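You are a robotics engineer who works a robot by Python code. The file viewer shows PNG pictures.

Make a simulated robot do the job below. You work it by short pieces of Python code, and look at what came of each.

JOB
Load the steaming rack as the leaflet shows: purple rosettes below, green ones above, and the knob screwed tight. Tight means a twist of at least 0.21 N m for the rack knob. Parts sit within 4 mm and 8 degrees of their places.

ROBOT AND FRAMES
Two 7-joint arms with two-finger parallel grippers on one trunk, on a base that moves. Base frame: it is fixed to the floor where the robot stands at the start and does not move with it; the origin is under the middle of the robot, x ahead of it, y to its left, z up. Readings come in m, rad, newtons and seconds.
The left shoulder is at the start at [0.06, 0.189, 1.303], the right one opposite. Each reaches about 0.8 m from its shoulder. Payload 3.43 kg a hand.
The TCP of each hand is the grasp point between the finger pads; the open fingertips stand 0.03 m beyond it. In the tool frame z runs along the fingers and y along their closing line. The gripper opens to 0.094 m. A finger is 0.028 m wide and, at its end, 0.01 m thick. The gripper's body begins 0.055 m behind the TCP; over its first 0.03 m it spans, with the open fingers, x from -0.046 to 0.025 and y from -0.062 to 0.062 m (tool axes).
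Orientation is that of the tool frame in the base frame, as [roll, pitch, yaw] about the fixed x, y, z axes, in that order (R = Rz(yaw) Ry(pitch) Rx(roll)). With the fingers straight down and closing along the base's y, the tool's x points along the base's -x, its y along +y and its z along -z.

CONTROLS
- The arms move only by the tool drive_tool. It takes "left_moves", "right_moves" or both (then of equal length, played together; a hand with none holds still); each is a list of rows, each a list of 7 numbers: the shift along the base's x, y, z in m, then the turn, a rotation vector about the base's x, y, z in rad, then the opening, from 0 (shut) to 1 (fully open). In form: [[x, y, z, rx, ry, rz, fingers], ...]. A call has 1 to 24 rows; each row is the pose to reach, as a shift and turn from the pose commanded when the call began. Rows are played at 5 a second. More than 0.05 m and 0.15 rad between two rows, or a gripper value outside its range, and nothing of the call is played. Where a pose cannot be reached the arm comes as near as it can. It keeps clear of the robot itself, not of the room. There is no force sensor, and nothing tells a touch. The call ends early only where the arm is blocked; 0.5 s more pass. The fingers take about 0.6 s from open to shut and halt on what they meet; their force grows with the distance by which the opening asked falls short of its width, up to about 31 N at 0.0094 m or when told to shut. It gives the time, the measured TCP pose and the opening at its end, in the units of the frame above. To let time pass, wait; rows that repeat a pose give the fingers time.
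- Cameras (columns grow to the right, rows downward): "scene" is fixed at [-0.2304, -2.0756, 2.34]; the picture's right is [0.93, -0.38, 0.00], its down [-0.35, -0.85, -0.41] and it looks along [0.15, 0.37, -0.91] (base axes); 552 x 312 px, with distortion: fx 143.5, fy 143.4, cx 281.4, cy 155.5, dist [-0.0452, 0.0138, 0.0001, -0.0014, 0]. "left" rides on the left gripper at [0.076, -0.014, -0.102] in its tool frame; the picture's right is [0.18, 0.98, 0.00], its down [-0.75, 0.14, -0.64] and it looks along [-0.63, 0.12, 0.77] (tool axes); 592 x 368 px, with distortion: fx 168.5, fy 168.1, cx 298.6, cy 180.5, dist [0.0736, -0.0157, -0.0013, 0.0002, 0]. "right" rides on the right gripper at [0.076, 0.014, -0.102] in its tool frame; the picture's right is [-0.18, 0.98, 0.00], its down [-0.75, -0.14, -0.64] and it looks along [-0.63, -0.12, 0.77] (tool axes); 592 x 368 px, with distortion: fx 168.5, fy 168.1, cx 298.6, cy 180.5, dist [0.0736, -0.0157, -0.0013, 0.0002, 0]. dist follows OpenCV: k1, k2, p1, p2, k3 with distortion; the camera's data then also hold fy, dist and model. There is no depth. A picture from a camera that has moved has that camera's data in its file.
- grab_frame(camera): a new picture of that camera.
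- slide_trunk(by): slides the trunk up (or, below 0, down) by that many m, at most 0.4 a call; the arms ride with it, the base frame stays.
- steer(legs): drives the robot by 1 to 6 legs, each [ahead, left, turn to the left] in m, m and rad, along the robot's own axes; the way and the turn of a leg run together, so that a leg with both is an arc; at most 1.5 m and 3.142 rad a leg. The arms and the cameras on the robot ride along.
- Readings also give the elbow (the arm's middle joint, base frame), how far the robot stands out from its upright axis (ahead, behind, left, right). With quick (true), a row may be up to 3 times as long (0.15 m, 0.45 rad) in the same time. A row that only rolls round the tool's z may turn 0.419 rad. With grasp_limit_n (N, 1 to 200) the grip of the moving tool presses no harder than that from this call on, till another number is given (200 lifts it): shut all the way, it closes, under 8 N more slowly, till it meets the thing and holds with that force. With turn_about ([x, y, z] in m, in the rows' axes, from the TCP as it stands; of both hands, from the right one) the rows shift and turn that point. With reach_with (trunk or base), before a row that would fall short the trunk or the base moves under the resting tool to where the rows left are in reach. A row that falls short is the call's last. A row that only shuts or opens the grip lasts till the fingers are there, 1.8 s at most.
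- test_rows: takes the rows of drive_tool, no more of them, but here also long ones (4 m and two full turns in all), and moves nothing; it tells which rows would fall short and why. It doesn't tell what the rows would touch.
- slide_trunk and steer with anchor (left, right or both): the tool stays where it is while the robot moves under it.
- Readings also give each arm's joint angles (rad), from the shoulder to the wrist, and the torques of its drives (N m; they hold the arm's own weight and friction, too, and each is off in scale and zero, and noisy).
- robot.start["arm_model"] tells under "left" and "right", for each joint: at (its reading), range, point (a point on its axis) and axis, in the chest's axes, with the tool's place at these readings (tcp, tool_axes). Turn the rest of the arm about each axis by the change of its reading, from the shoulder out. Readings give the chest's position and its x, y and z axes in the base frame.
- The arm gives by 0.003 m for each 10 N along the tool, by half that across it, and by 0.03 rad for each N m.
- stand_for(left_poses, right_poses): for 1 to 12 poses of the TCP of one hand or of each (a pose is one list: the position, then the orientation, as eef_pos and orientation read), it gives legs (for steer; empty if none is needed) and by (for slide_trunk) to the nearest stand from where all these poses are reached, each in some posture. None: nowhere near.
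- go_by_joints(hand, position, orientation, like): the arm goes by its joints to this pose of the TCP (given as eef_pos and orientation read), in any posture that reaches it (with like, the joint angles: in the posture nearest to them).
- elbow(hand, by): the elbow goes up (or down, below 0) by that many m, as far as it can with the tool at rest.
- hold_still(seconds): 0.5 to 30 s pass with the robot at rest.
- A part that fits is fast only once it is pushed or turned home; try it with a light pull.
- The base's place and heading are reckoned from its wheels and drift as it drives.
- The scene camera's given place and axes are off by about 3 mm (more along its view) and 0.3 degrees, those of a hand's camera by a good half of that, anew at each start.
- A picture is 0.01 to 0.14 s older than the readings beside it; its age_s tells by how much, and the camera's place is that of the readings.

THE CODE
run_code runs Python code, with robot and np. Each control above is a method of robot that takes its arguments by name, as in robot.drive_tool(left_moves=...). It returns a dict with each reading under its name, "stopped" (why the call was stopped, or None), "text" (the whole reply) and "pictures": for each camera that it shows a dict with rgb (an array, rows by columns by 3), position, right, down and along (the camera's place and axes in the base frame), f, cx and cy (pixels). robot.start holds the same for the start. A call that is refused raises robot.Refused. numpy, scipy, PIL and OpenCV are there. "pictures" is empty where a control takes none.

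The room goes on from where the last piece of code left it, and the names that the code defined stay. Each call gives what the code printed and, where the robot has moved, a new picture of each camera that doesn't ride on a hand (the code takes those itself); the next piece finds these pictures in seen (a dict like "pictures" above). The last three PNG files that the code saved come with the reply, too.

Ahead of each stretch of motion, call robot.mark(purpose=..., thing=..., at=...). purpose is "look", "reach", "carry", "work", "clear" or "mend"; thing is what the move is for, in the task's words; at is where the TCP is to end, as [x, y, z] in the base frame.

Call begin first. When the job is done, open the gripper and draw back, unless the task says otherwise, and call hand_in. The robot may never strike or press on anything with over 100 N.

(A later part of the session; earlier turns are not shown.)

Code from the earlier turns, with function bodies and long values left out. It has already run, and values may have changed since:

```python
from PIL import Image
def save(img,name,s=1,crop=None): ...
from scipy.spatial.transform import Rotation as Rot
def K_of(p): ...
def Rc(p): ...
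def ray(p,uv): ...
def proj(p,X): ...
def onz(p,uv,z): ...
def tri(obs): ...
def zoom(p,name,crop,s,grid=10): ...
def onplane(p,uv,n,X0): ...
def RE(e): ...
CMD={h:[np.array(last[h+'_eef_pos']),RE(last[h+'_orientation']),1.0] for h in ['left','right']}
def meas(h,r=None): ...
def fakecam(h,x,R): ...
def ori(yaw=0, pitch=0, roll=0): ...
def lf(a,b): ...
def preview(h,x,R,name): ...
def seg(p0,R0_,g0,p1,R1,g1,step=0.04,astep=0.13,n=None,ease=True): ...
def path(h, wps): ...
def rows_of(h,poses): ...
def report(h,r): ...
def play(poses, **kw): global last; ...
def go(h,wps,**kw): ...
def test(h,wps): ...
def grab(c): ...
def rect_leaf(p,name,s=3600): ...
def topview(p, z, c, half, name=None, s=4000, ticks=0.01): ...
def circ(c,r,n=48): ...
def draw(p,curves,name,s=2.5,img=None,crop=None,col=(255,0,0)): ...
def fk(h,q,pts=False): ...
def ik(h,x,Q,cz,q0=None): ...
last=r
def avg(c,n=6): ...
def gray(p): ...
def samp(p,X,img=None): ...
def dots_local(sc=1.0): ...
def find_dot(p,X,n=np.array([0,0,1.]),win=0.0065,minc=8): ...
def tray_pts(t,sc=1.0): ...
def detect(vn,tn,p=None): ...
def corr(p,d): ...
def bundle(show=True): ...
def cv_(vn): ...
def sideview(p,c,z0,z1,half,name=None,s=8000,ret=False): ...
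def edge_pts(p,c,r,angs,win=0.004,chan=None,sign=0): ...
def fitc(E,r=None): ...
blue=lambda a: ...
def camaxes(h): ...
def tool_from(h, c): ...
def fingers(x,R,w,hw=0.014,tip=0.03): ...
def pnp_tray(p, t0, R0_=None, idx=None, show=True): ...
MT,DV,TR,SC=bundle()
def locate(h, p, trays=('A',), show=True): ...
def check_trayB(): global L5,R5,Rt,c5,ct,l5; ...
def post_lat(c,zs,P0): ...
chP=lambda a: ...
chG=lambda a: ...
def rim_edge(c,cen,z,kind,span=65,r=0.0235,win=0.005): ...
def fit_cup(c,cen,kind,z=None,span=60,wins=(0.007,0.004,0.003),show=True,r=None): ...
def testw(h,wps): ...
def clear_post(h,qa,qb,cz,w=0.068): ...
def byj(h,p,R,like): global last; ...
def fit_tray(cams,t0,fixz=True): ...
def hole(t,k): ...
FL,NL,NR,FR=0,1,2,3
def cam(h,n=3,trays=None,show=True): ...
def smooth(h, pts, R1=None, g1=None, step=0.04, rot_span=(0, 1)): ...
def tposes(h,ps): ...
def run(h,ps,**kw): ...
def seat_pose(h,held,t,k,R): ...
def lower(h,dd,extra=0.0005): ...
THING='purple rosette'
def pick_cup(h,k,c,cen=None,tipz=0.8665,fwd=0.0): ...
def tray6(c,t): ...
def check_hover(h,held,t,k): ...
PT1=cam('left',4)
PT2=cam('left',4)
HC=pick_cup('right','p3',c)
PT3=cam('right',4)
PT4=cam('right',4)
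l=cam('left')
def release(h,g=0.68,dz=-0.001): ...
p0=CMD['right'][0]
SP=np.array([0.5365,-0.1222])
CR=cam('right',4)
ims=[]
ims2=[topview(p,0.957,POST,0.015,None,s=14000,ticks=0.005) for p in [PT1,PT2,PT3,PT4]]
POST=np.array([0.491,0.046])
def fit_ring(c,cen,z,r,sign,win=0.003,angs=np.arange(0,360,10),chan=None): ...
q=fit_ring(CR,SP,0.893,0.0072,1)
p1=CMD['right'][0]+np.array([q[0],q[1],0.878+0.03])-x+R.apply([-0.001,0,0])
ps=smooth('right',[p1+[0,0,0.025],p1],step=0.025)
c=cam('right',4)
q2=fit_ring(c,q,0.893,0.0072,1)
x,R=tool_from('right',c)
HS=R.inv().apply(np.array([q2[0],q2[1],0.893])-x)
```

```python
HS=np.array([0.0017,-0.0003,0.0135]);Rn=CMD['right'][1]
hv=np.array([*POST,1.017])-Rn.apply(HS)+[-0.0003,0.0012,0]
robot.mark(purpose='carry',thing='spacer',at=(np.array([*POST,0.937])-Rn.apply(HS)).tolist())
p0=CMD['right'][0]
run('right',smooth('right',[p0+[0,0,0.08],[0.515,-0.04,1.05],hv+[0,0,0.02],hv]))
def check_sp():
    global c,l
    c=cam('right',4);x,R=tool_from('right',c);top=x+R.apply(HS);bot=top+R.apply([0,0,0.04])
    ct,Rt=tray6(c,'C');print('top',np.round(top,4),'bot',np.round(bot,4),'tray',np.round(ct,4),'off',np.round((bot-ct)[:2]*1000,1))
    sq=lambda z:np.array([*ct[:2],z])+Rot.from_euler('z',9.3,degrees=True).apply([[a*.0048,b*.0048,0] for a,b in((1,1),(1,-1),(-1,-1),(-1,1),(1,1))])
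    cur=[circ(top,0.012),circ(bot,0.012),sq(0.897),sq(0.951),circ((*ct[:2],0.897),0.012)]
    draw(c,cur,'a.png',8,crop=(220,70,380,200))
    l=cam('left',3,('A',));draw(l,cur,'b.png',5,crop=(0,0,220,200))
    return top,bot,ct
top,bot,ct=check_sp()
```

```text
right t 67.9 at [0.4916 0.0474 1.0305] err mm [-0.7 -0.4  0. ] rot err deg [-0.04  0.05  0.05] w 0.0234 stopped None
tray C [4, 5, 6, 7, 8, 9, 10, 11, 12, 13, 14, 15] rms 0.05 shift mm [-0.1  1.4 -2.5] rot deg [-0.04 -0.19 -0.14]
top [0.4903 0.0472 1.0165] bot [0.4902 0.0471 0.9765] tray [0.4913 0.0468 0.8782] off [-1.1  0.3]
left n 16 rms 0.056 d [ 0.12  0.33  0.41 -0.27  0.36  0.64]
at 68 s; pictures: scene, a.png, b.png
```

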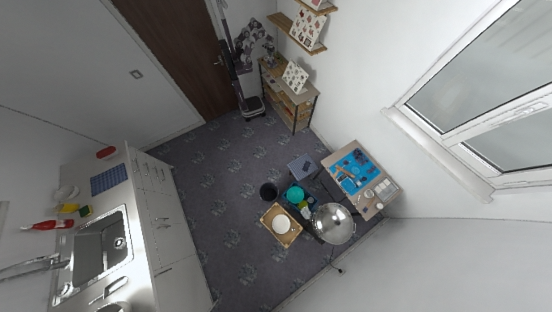

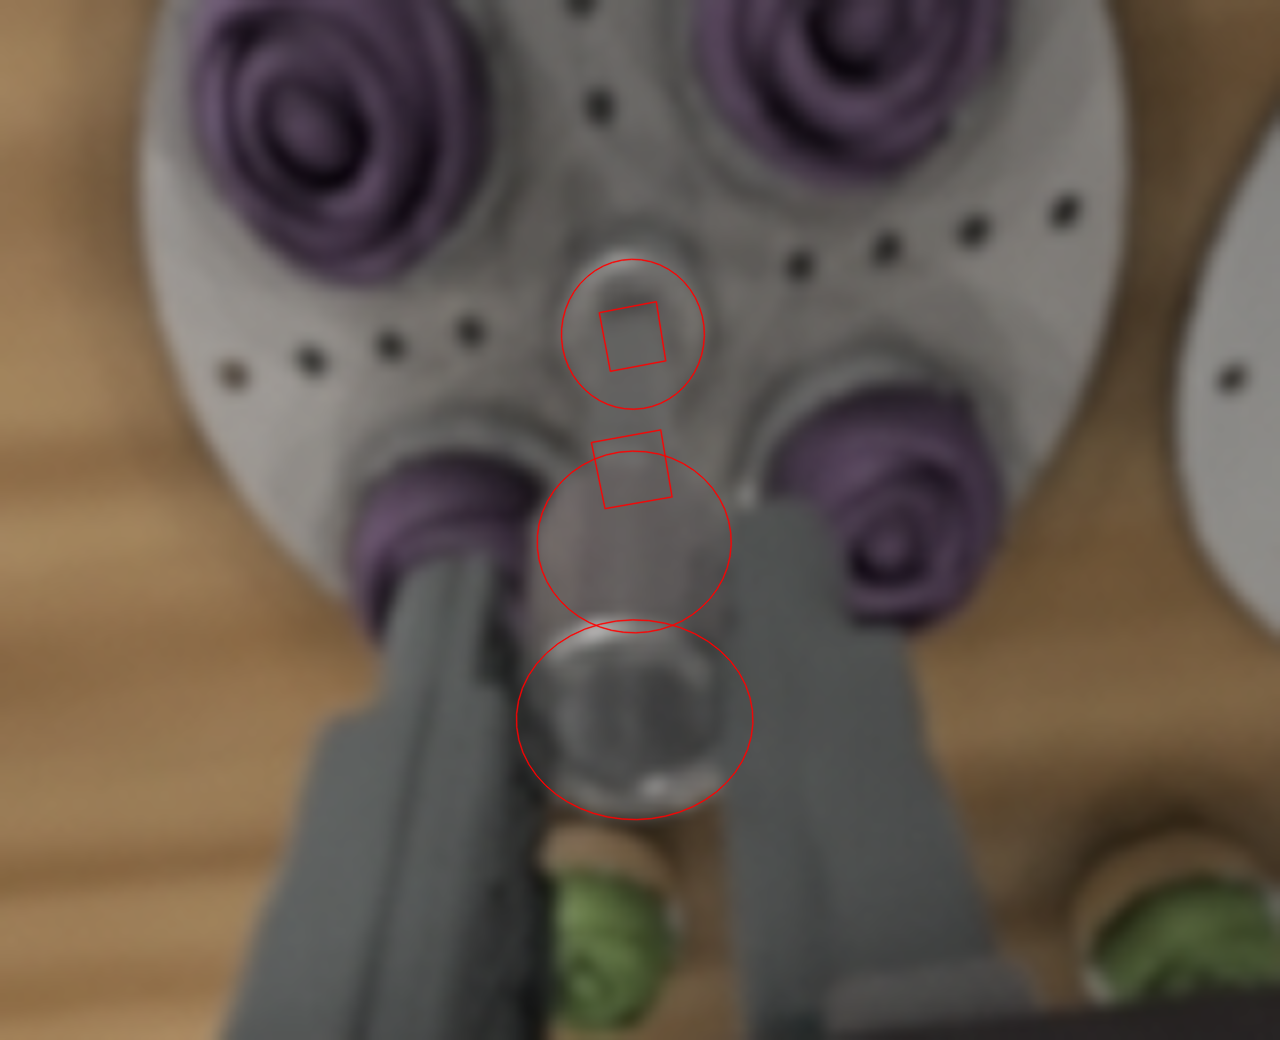

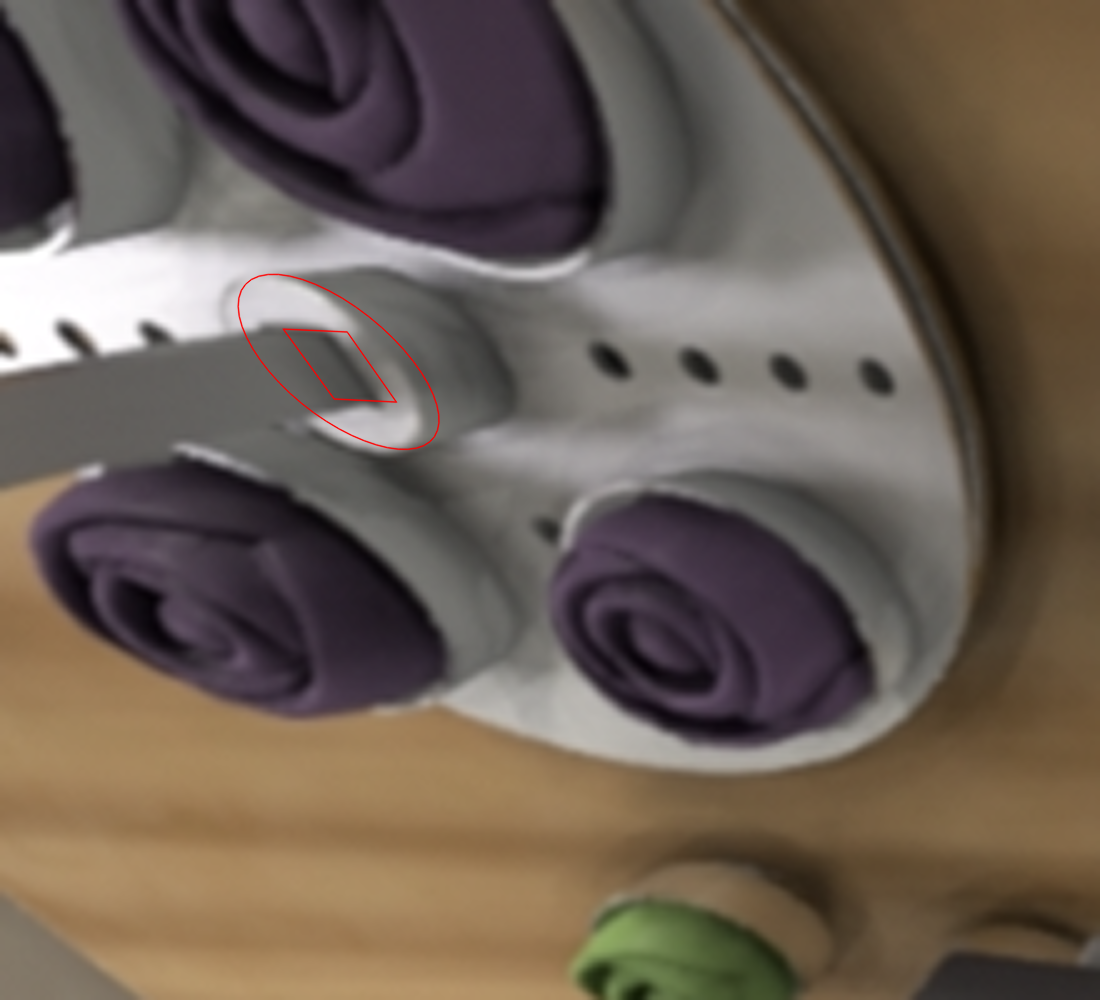

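```python
p0=CMD['right'][0];print(last['right_joint torques'])
go('right',[dict(p=p0+[0.0006,-0.0004,-0.016],n=2),dict(p=p0+[0.0006,-0.0004,-0.033],n=3)])
print(last['right_joint torques'])
top,bot,ct=check_sp()
```

```text
[-0.32, -12.63, -9.92, -3.1, 0.05, -0.04, 0.04]
right t 69.2 at [0.4923 0.0465 0.9978] err mm [-0.6 -0.9  0.3] rot err deg [-0.06  0.16  0.05] w 0.0233 stopped None
[1.02, -12.56, -10.27, -3.17, -0.27, -0.2, 0.03]
tray C [1, 4, 5, 6, 7, 8, 9, 10, 11, 12, 13, 14, 15] rms 0.87 shift mm [-0.1 -0.  -2. ] rot deg [ 0.43 -2.56 -0.11]
top [0.4911 0.0459 0.9848] bot [0.4909 0.0459 0.9448] tray [0.4912 0.0454 0.8787] off [-0.3  0.5]
left n 16 rms 0.054 d [-0.1   0.23  0.58 -0.49  0.06  0.72]
at 69 s; pictures: scene, a.png, b.png
```

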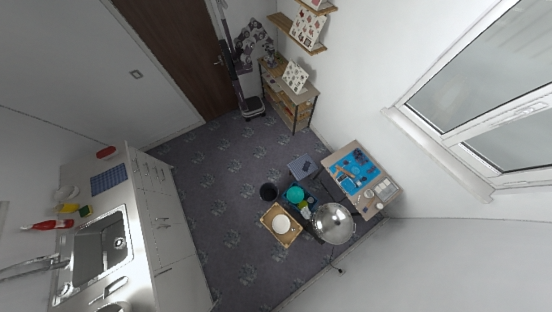

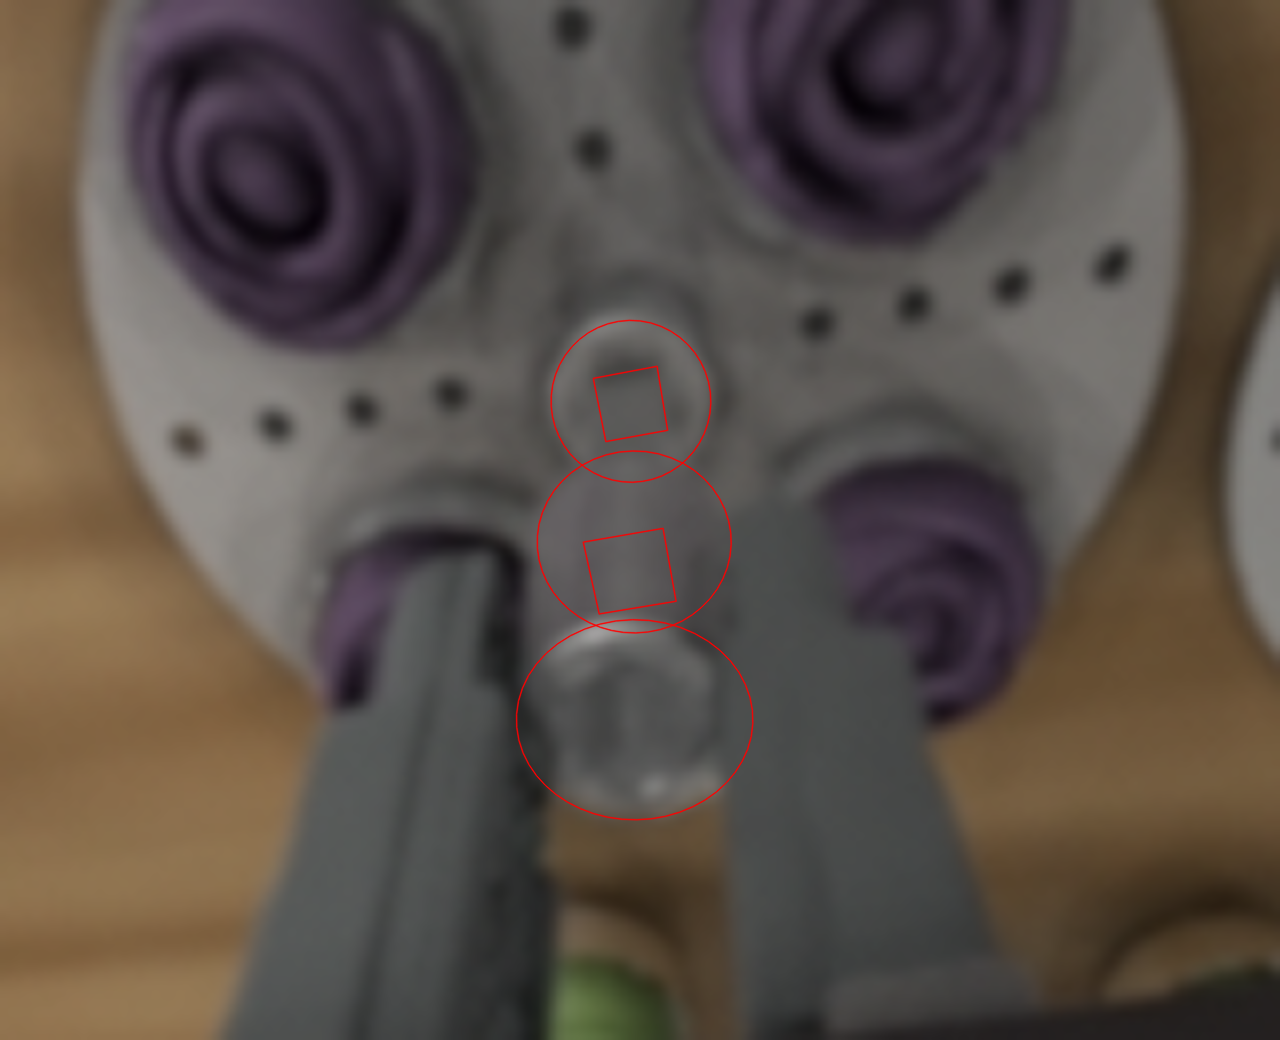

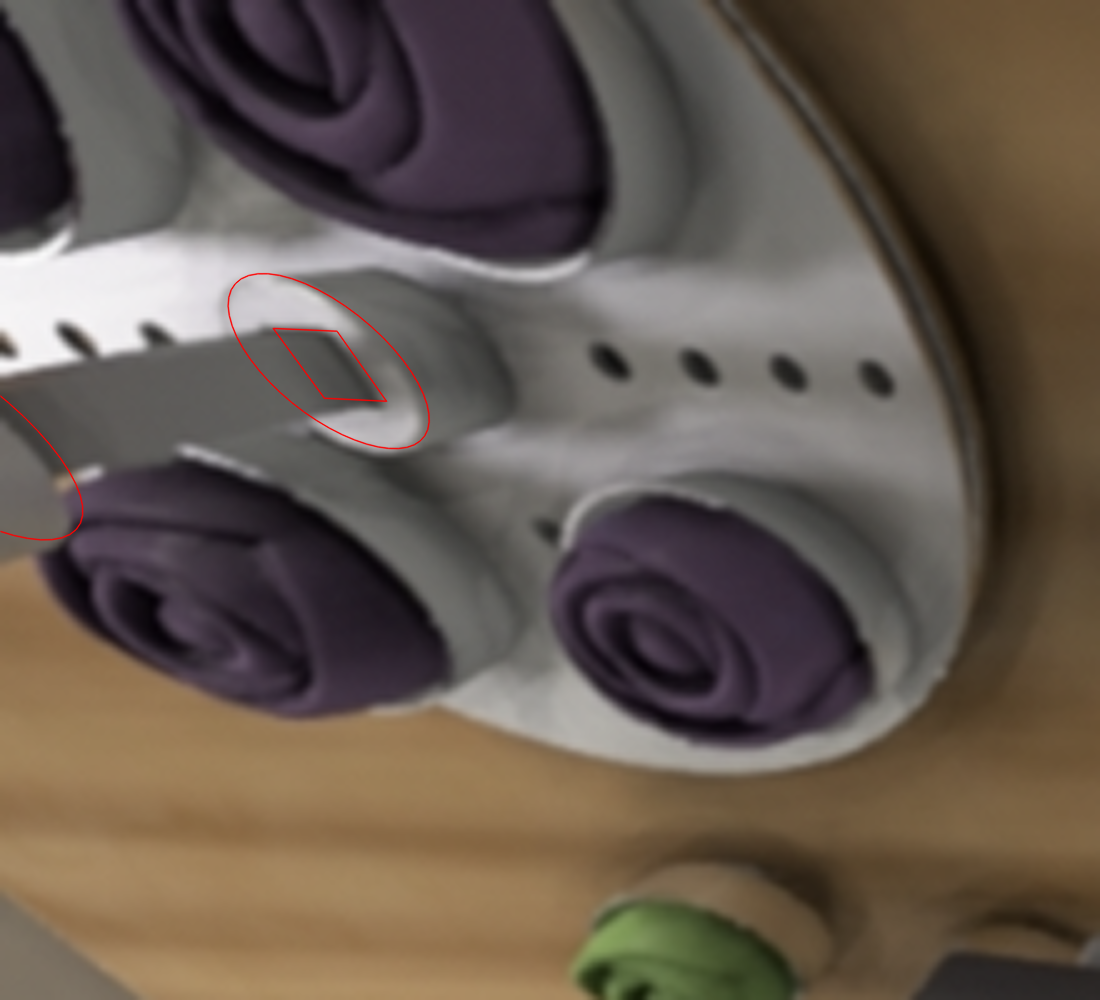

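```python
p0=CMD['right'][0]
go('right',[dict(p=p0+[0.0002,-0.0004,-0.040],n=3),dict(p=p0+[0.0002,-0.0004,-0.0475],n=2)])
print(last['right_joint torques'])
top,bot,ct=check_sp()
```

```text
right t 70.4 at [0.4912 0.0456 0.9516] err mm [-1.9 -1.4  1.6] rot err deg [-0.2   0.31 -0.07] w 0.0233 stopped None
[1.47, -11.74, -10.22, -3.95, -0.25, -0.83, 0.01]
tray C [4, 5, 6, 7, 8, 9, 10, 11, 12, 13, 14, 15] rms 0.06 shift mm [ 0.1  0.8 -1. ] rot deg [ 0.08 -0.78 -0.19]
top [0.491  0.0465 0.9386] bot [0.4908 0.0464 0.8986] tray [0.4915 0.0462 0.8797] off [-0.7  0.2]
left n 16 rms 0.059 d [ 0.01  0.17  0.57 -0.4   0.34  0.54]
at 70 s; pictures: scene, a.png, b.png
```

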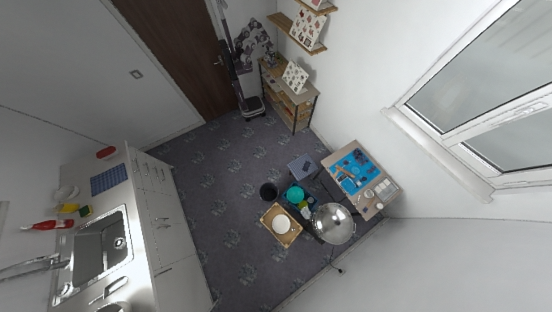

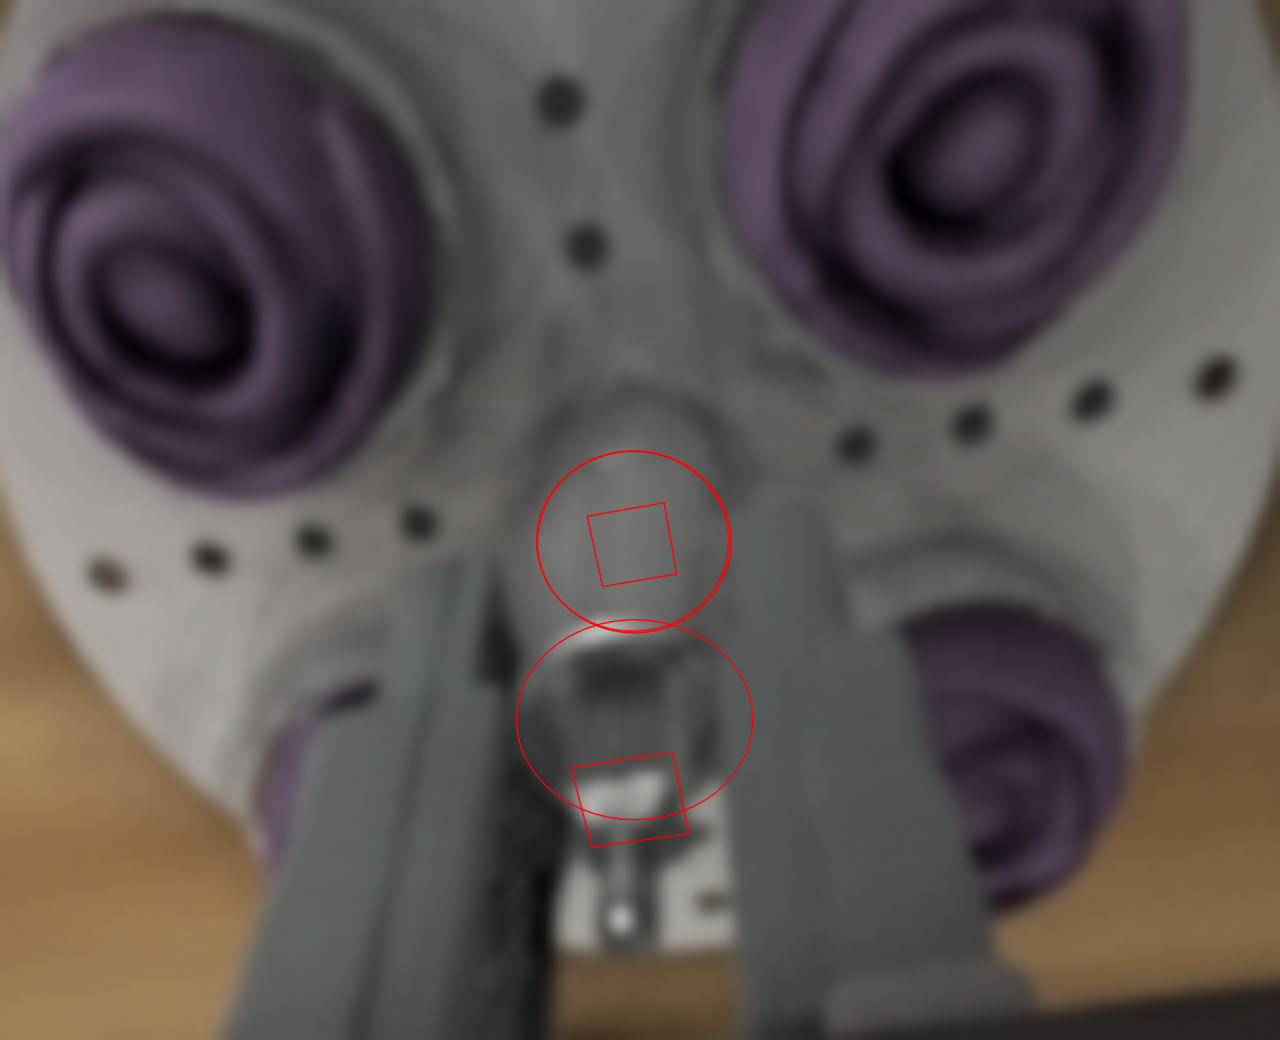

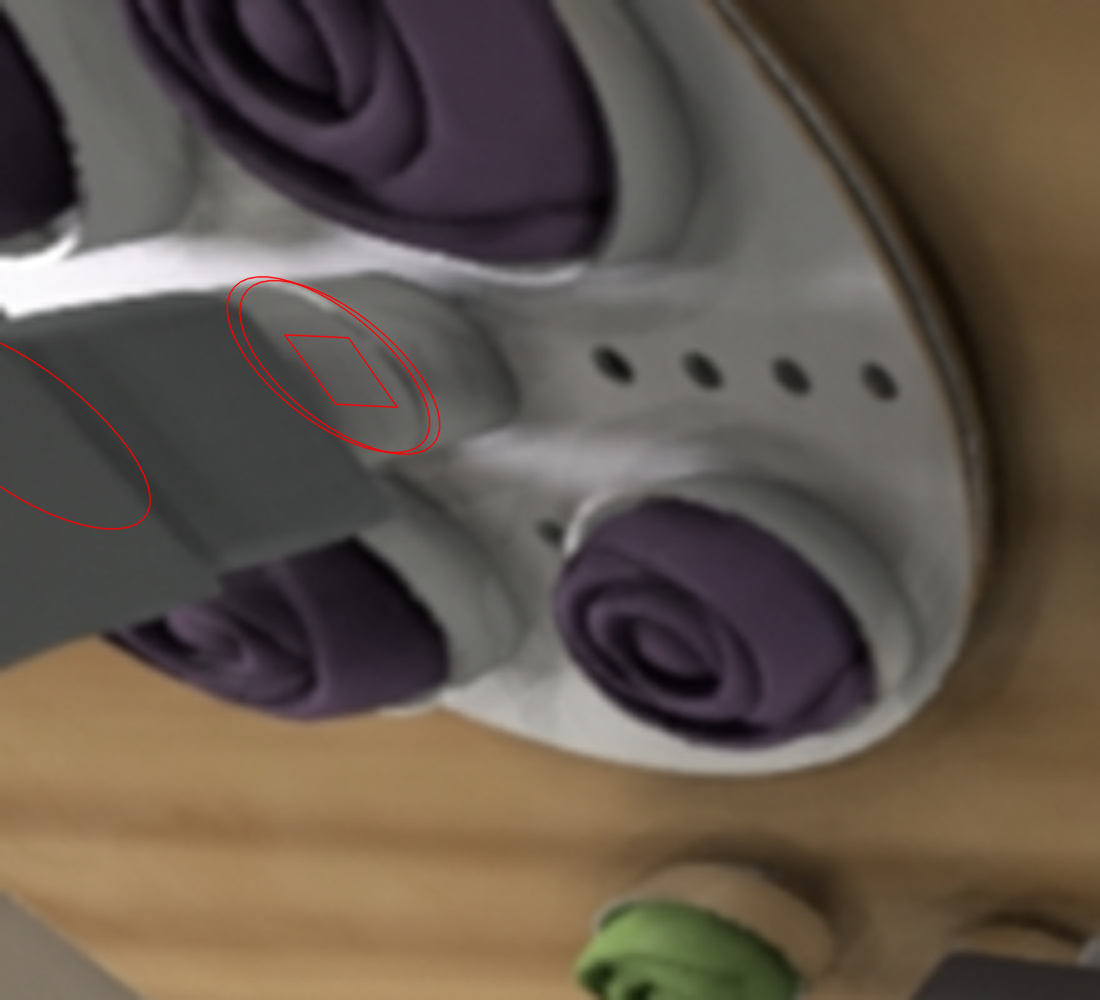

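```python
THING='spacer'
release('right',g=0.45,dz=-0.0003)
p0=CMD['right'][0]
robot.mark(purpose='clear',thing='spacer',at=[0.53,-0.14,1.03])
run('right',smooth('right',[p0+[0,0,0.085],[0.53,-0.14,1.03]],None,0.66,rot_span=(0.3,1)))
c=cam('right',4);save(c['rgb'],'a.png',2.5);tray6(c,'C')
l=cam('left',4,('A',));zoom(l,'b.png',(0,0,220,200),5);tray6(l,'C')
x,R=tool_from('left',l);print(x,(x-CMD['left'][0])*1000)
```

```text
right t 71.2 at [0.4935 0.0462 0.9493] err mm [ 0.4 -0.8 -0.4] rot err deg [-0.32  0.3  -0.07] w 0.0421 stopped None
right t 73.3 at [ 0.5294 -0.1415  1.0296] err mm [-0.6 -1.5 -0.4] rot err deg [0.17 0.2  0.16] w 0.0619 stopped None
tray C [0, 3, 5, 6, 7, 12, 13, 14, 15] rms 0.09 shift mm [-0.6 -0.  -0.3] rot deg [-0.2   0.15 -0.24]
left n 16 rms 0.047 d [-1.46  0.74  0.07 -0.59 -0.63  0.48]
tray C [4, 5, 6, 7] rms 0.05 shift mm [ 0.2  0.3 -0.2] rot deg [ 0.11  0.02 -0.04]
[0.5041853  0.23651505 0.95984911] [-0.31470319 -1.48494956 -0.15089229]
at 73 s; pictures: scene, a.png, b.png
```

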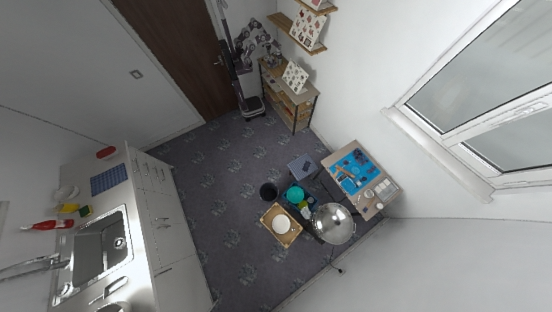

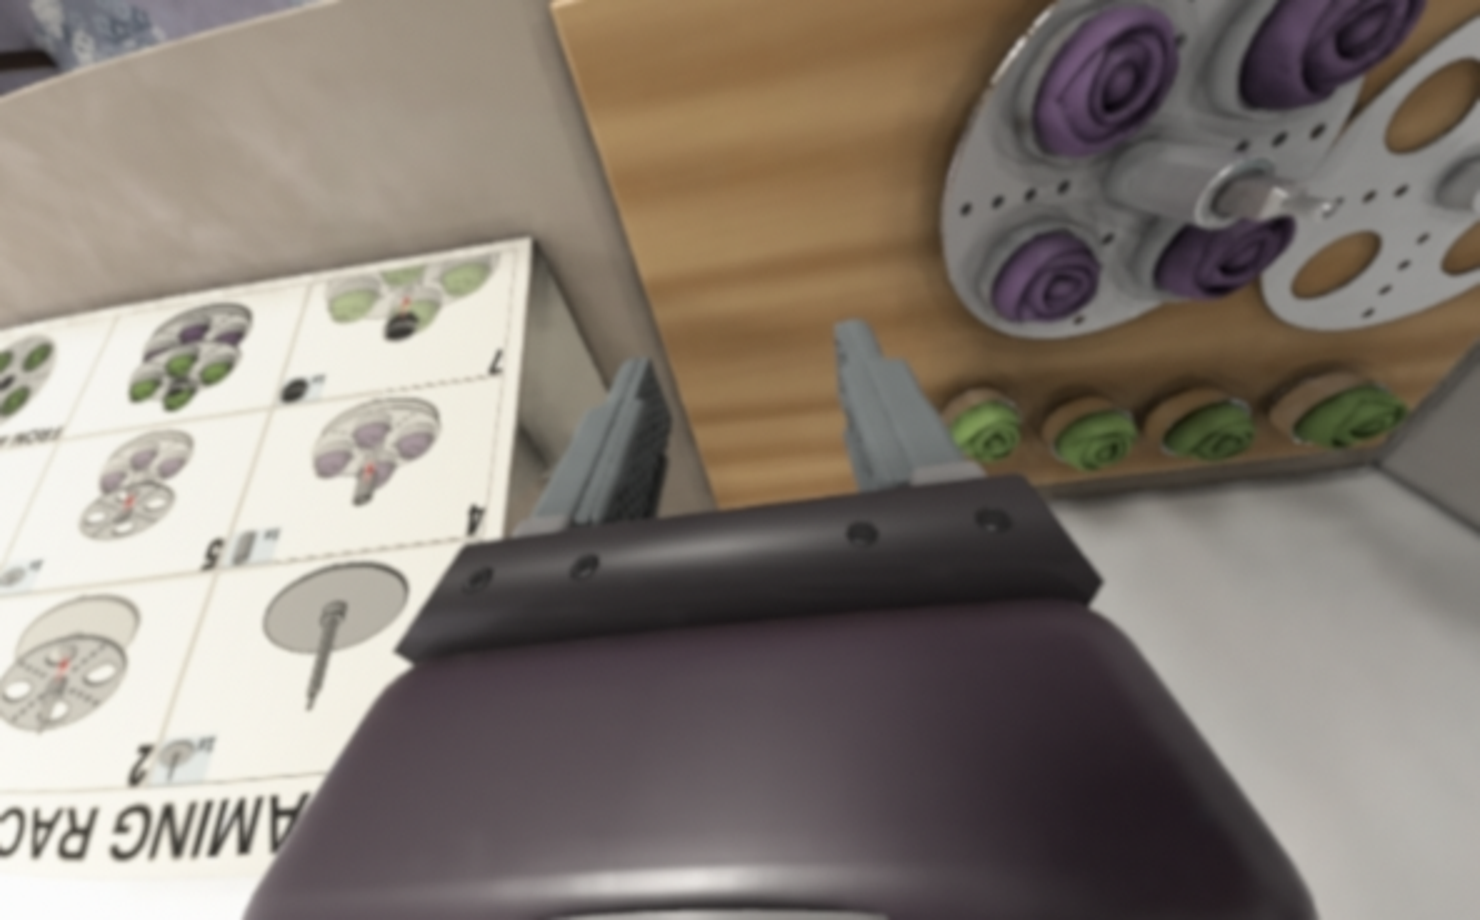

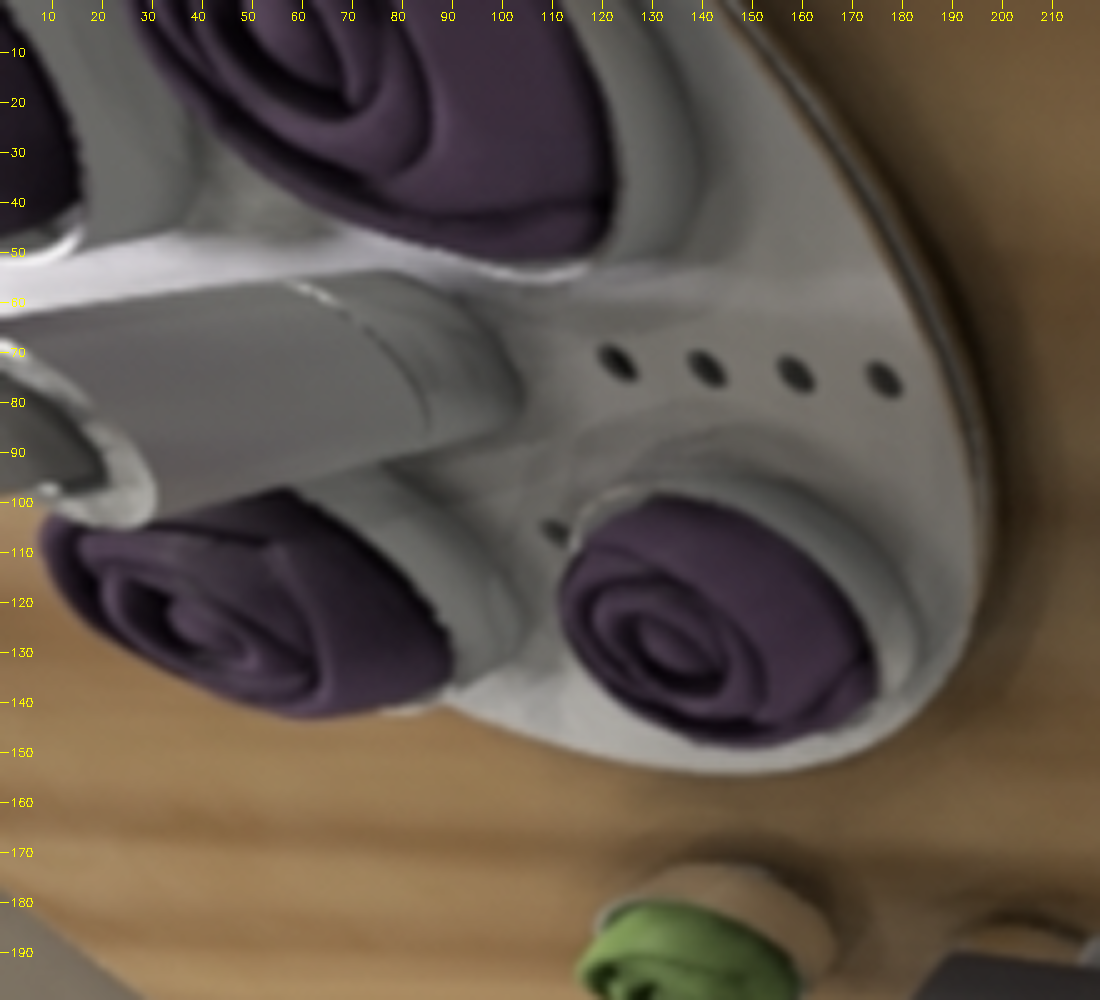

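```python
robot.mark(purpose='reach',thing='tray',at=[0.5045,0.239,0.890])
p1=CMD['left'][0]+np.array([*TR['A'][:2],0.8905])-x
ps=smooth('left',[p1+[0,0,0.03],p1],None,0.45,step=0.028)
run('left',ps+[(ps[-1][0],ps[-1][1],0.0)])
l=cam('left',4);cA,RA=pnp_tray(l,TR['A'])
hc=(Rc(l).T@(cA-l['position']),Rc(l).T@RA.as_matrix())
x,R=tool_from('left',l);HELD=(R.inv().apply(cA-x),R.inv()*RA);print(HELD[0])
save(l['rgb'],'a.png',2.5)
```

```text
left t 74.8 at [0.5035 0.2414 0.8908] err mm [-1.3  0.9  0.1] rot err deg [-0.09 -0.    0.03] w 0.0235 stopped None
dots [0, 1, 2, 4, 5, 6, 7, 8, 9, 10, 11, 12, 13, 14, 15] rms 0.111 c [0.5047 0.2406 0.8563] rpy [-0.11 -0.07  9.37]
[-0.00078167  0.00042213  0.03411251]
at 75 s; pictures: scene, a.png
```

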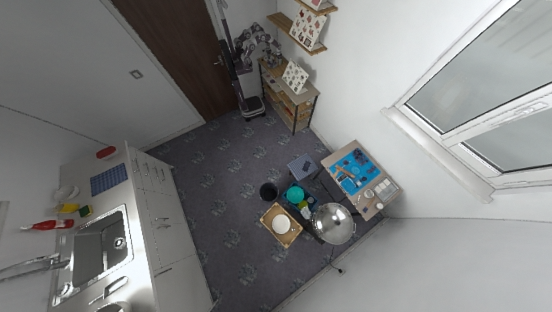

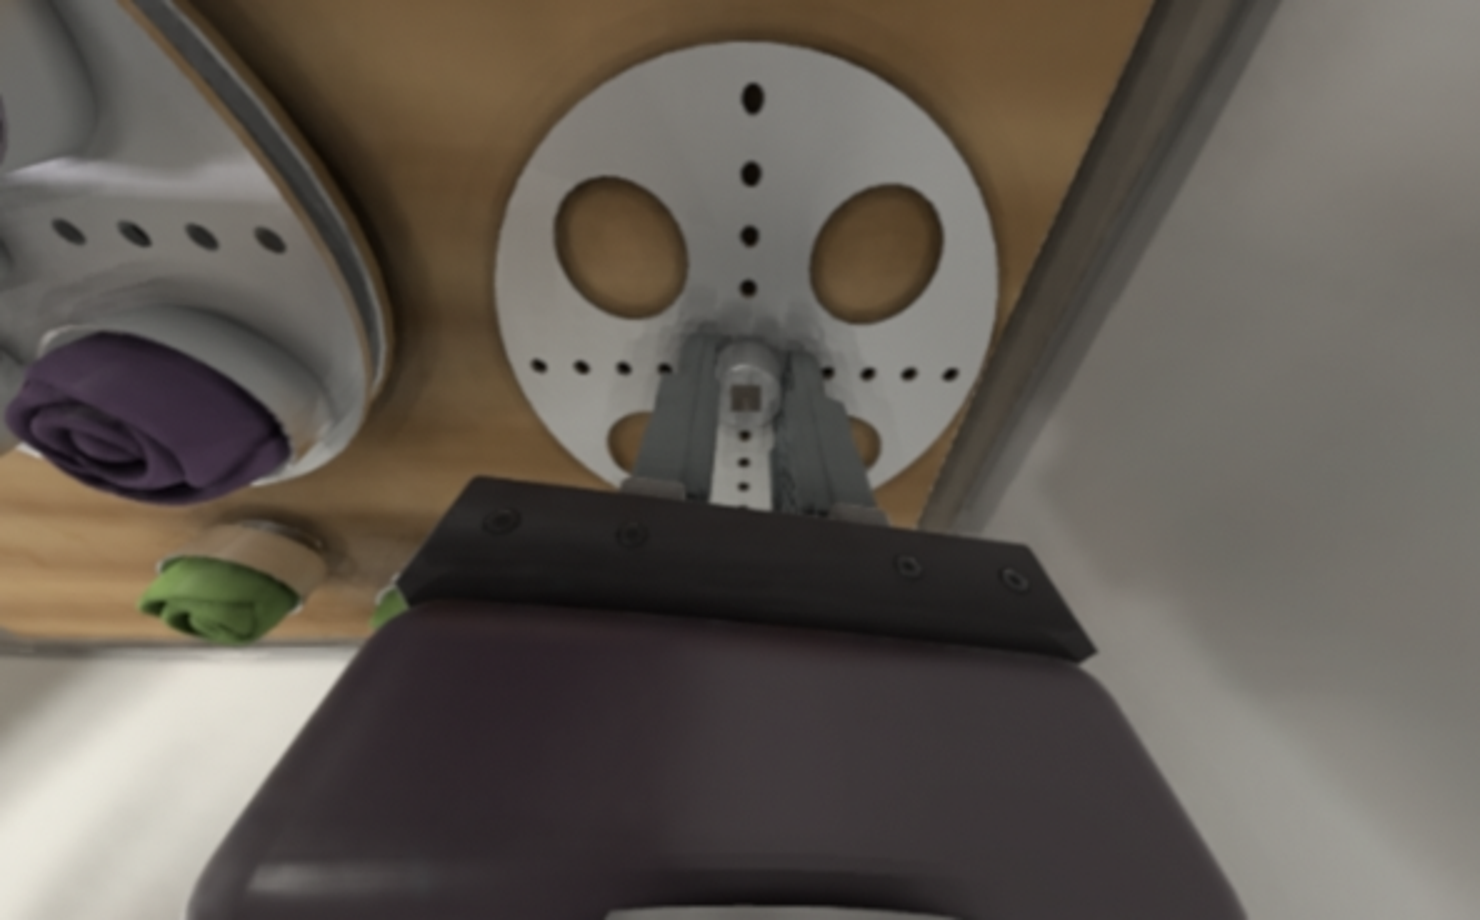

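```python
Rn=CMD['left'][1];POST=np.array([0.4912,0.0458])
hv=np.array([*POST,0.981])-Rn.apply(HELD[0])+[0.0005,-0.0005,0]
robot.mark(purpose='carry',thing='tray',at=(np.array([*POST,0.941])-Rn.apply(HELD[0])).tolist())
p0=CMD['left'][0]
run('left',smooth('left',[p0+[0,0,0.105],[0.50,0.17,1.035],hv+[0,0,0.02],hv]))
print(last['left_joint angles'],last['left_joint torques'])
def check_A():
    global l,c
    l=cam('left',4);ct=l['position']+Rc(l)@hc[0];Rt=Rot.from_matrix(Rc(l)@hc[1])
    print('left cam: held',np.round(ct,4),np.round(Rt.as_euler('xyz',degrees=True),2))
    cC,RC=tray6(l,'C');print('  off to lower tray mm',np.round((ct-cC)*1000,1))
    draw(l,[ct+Rt.apply(circ((0,0,0),0.084)),cC+RC.apply(circ((0,0,0),0.084))]+[cC+RC.apply(d) for d in dots_local(SC)],'a.png',5,crop=(170,0,430,210))
    c=cam('right',4);c2,R2_=tray6(c,'C')
    TR['H']=np.r_[ct,Rt.as_euler('xyz')[2]];c3,R3_=tray6(c,'H');print('  right cam off mm',np.round((c3-c2)*1000,1))
    draw(c,[c3+R3_.apply(circ((0,0,0),0.084)),c2+R2_.apply(circ((0,0,0),0.084))],'b.png',5,crop=(350,0,592,200))
check_A()
```

```text
left t 77.3 at [0.4915 0.0459 1.0171] err mm [0.6 1.  2. ] rot err deg [ 0.03  0.06 -0.02] w 0.0235 stopped None
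[-0.323, 0.841, -0.12, 1.714, 0.0, 0.703, 0.325] [-0.06, -15.35, -9.23, -4.49, 0.2, -0.04, -0.01]
left cam: held [0.4917 0.0432 0.9823] [-0.08  0.05  9.26]
tray C [5, 6, 7, 9, 11, 13, 14, 15] rms 0.13 shift mm [ 1.2 -0.9 -0. ] rot deg [-0.09 -0.93 -0.2 ]
  off to lower tray mm [ -0.8  -1.3 101.6]
tray C [5, 6, 12, 13, 14, 15] rms 0.08 shift mm [ 0.3 -0.5 -0.1] rot deg [ 0.09  0.02 -0.25]
tray H [0, 1, 2, 3, 8, 12, 13, 14, 15] rms 0.18 shift mm [-0.6  0.5 -0.7] rot deg [ 0.18  0.28 -0.  ]
  right cam off mm [ -0.5  -1.2 101. ]
at 77 s; pictures: scene, a.png, b.png
```

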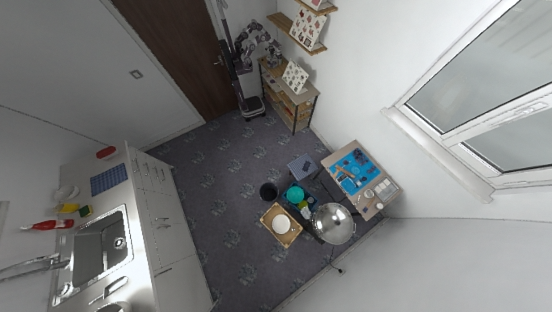

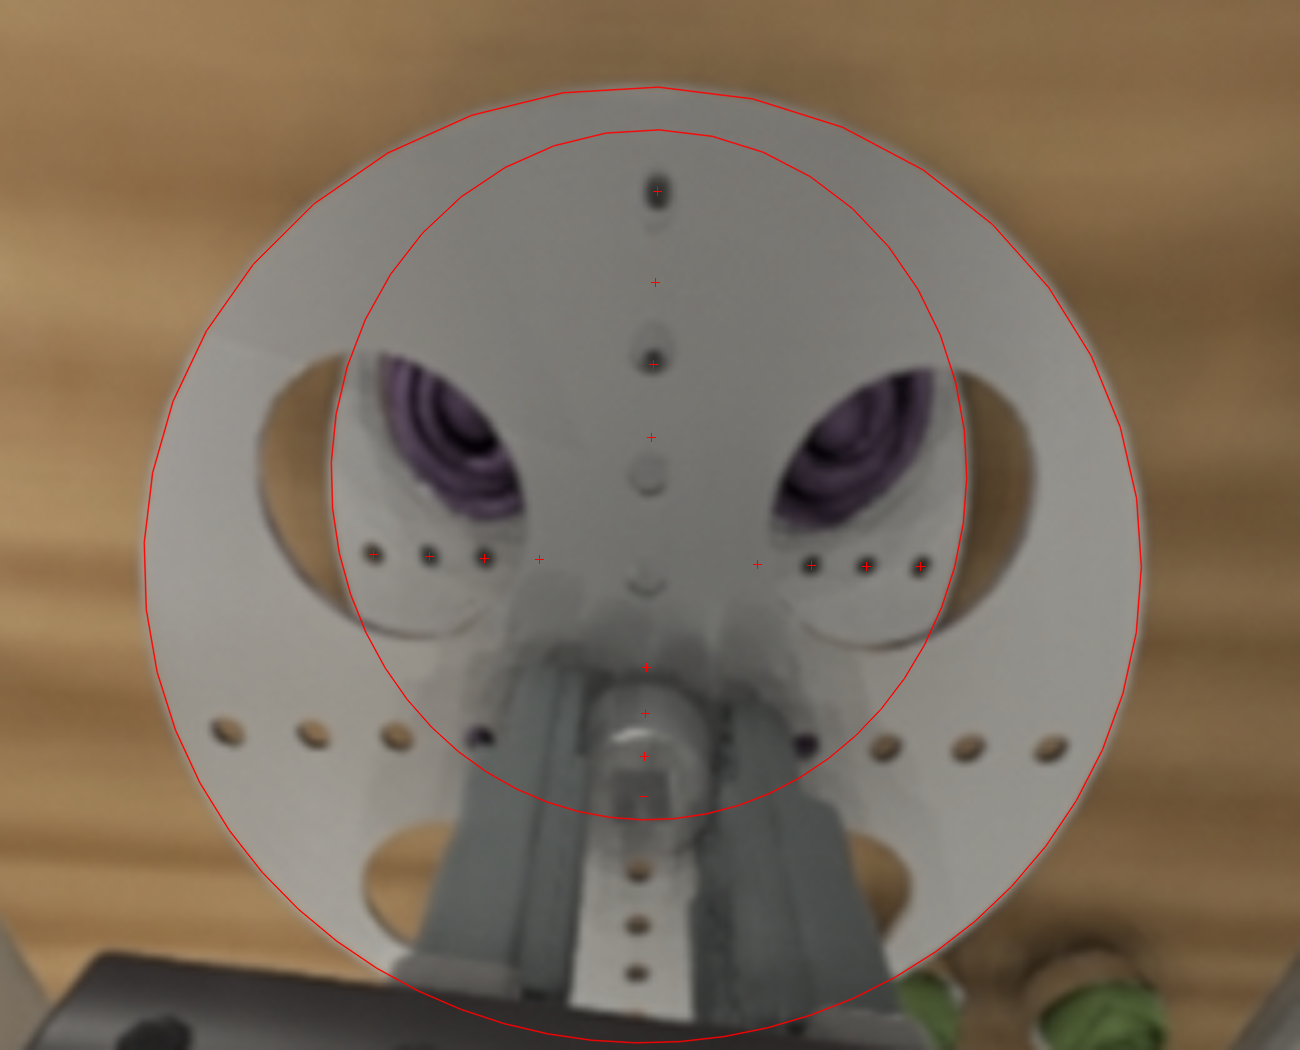

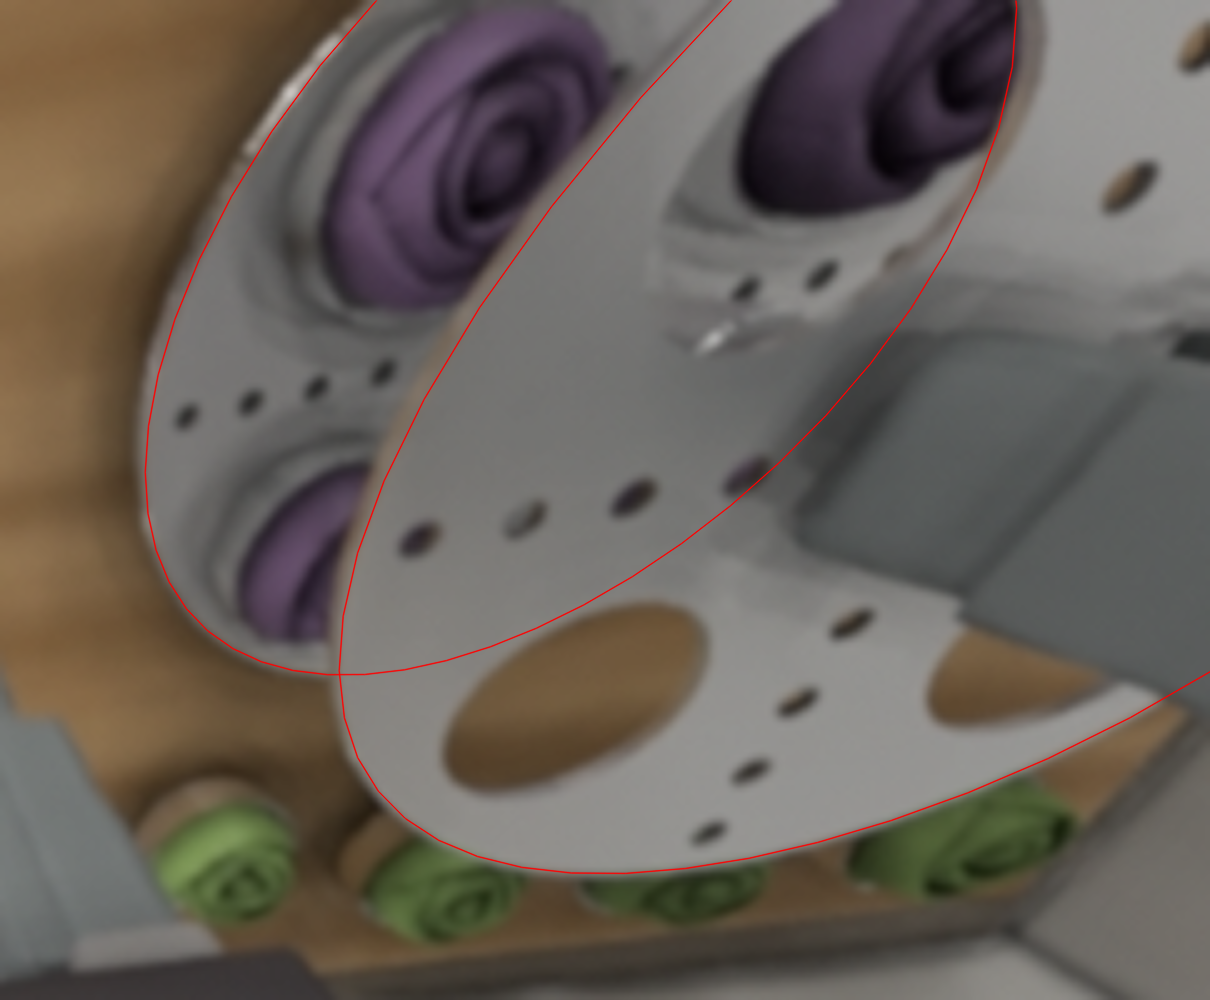

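```python
p0=CMD['left'][0]
go('left',[dict(p=p0+[0.0003,0.0013,-0.008],n=1),dict(p=p0+[0.0003,0.0013,-0.019],n=1),dict(p=p0+[0.0003,0.0013,-0.032],n=3)])
print(last['left_joint torques'])
check_A()
```

```text
left t 78.8 at [0.4916 0.0471 0.9844] err mm [0.4 0.9 1.3] rot err deg [ 0.03 -0.06 -0.02] w 0.0235 stopped None
[-0.28, -16.19, -9.48, -4.32, 0.11, 0.04, 0.02]
left cam: held [0.49   0.0464 0.9487] [-0.14 -0.02  9.35]
tray C [5, 6, 8, 10, 11, 13, 14] rms 2.72 shift mm [-1.   1.1 -1.6] rot deg [-0.65  0.13 -0.32]
  off to lower tray mm [-0.4 -0.1 69.6]
tray C [0, 6, 14, 15] rms 1.36 shift mm [-7.8 -1.   0.9] rot deg [5.1  2.1  8.27]
tray H [0, 1, 2, 3, 8, 12, 13, 14, 15] rms 0.4 shift mm [ 1.8 -1.4  0.2] rot deg [-0.22 -0.08 -0.06]
  right cam off mm [ 8.2  0.5 67.2]
at 79 s; pictures: scene, a.png, b.png
```

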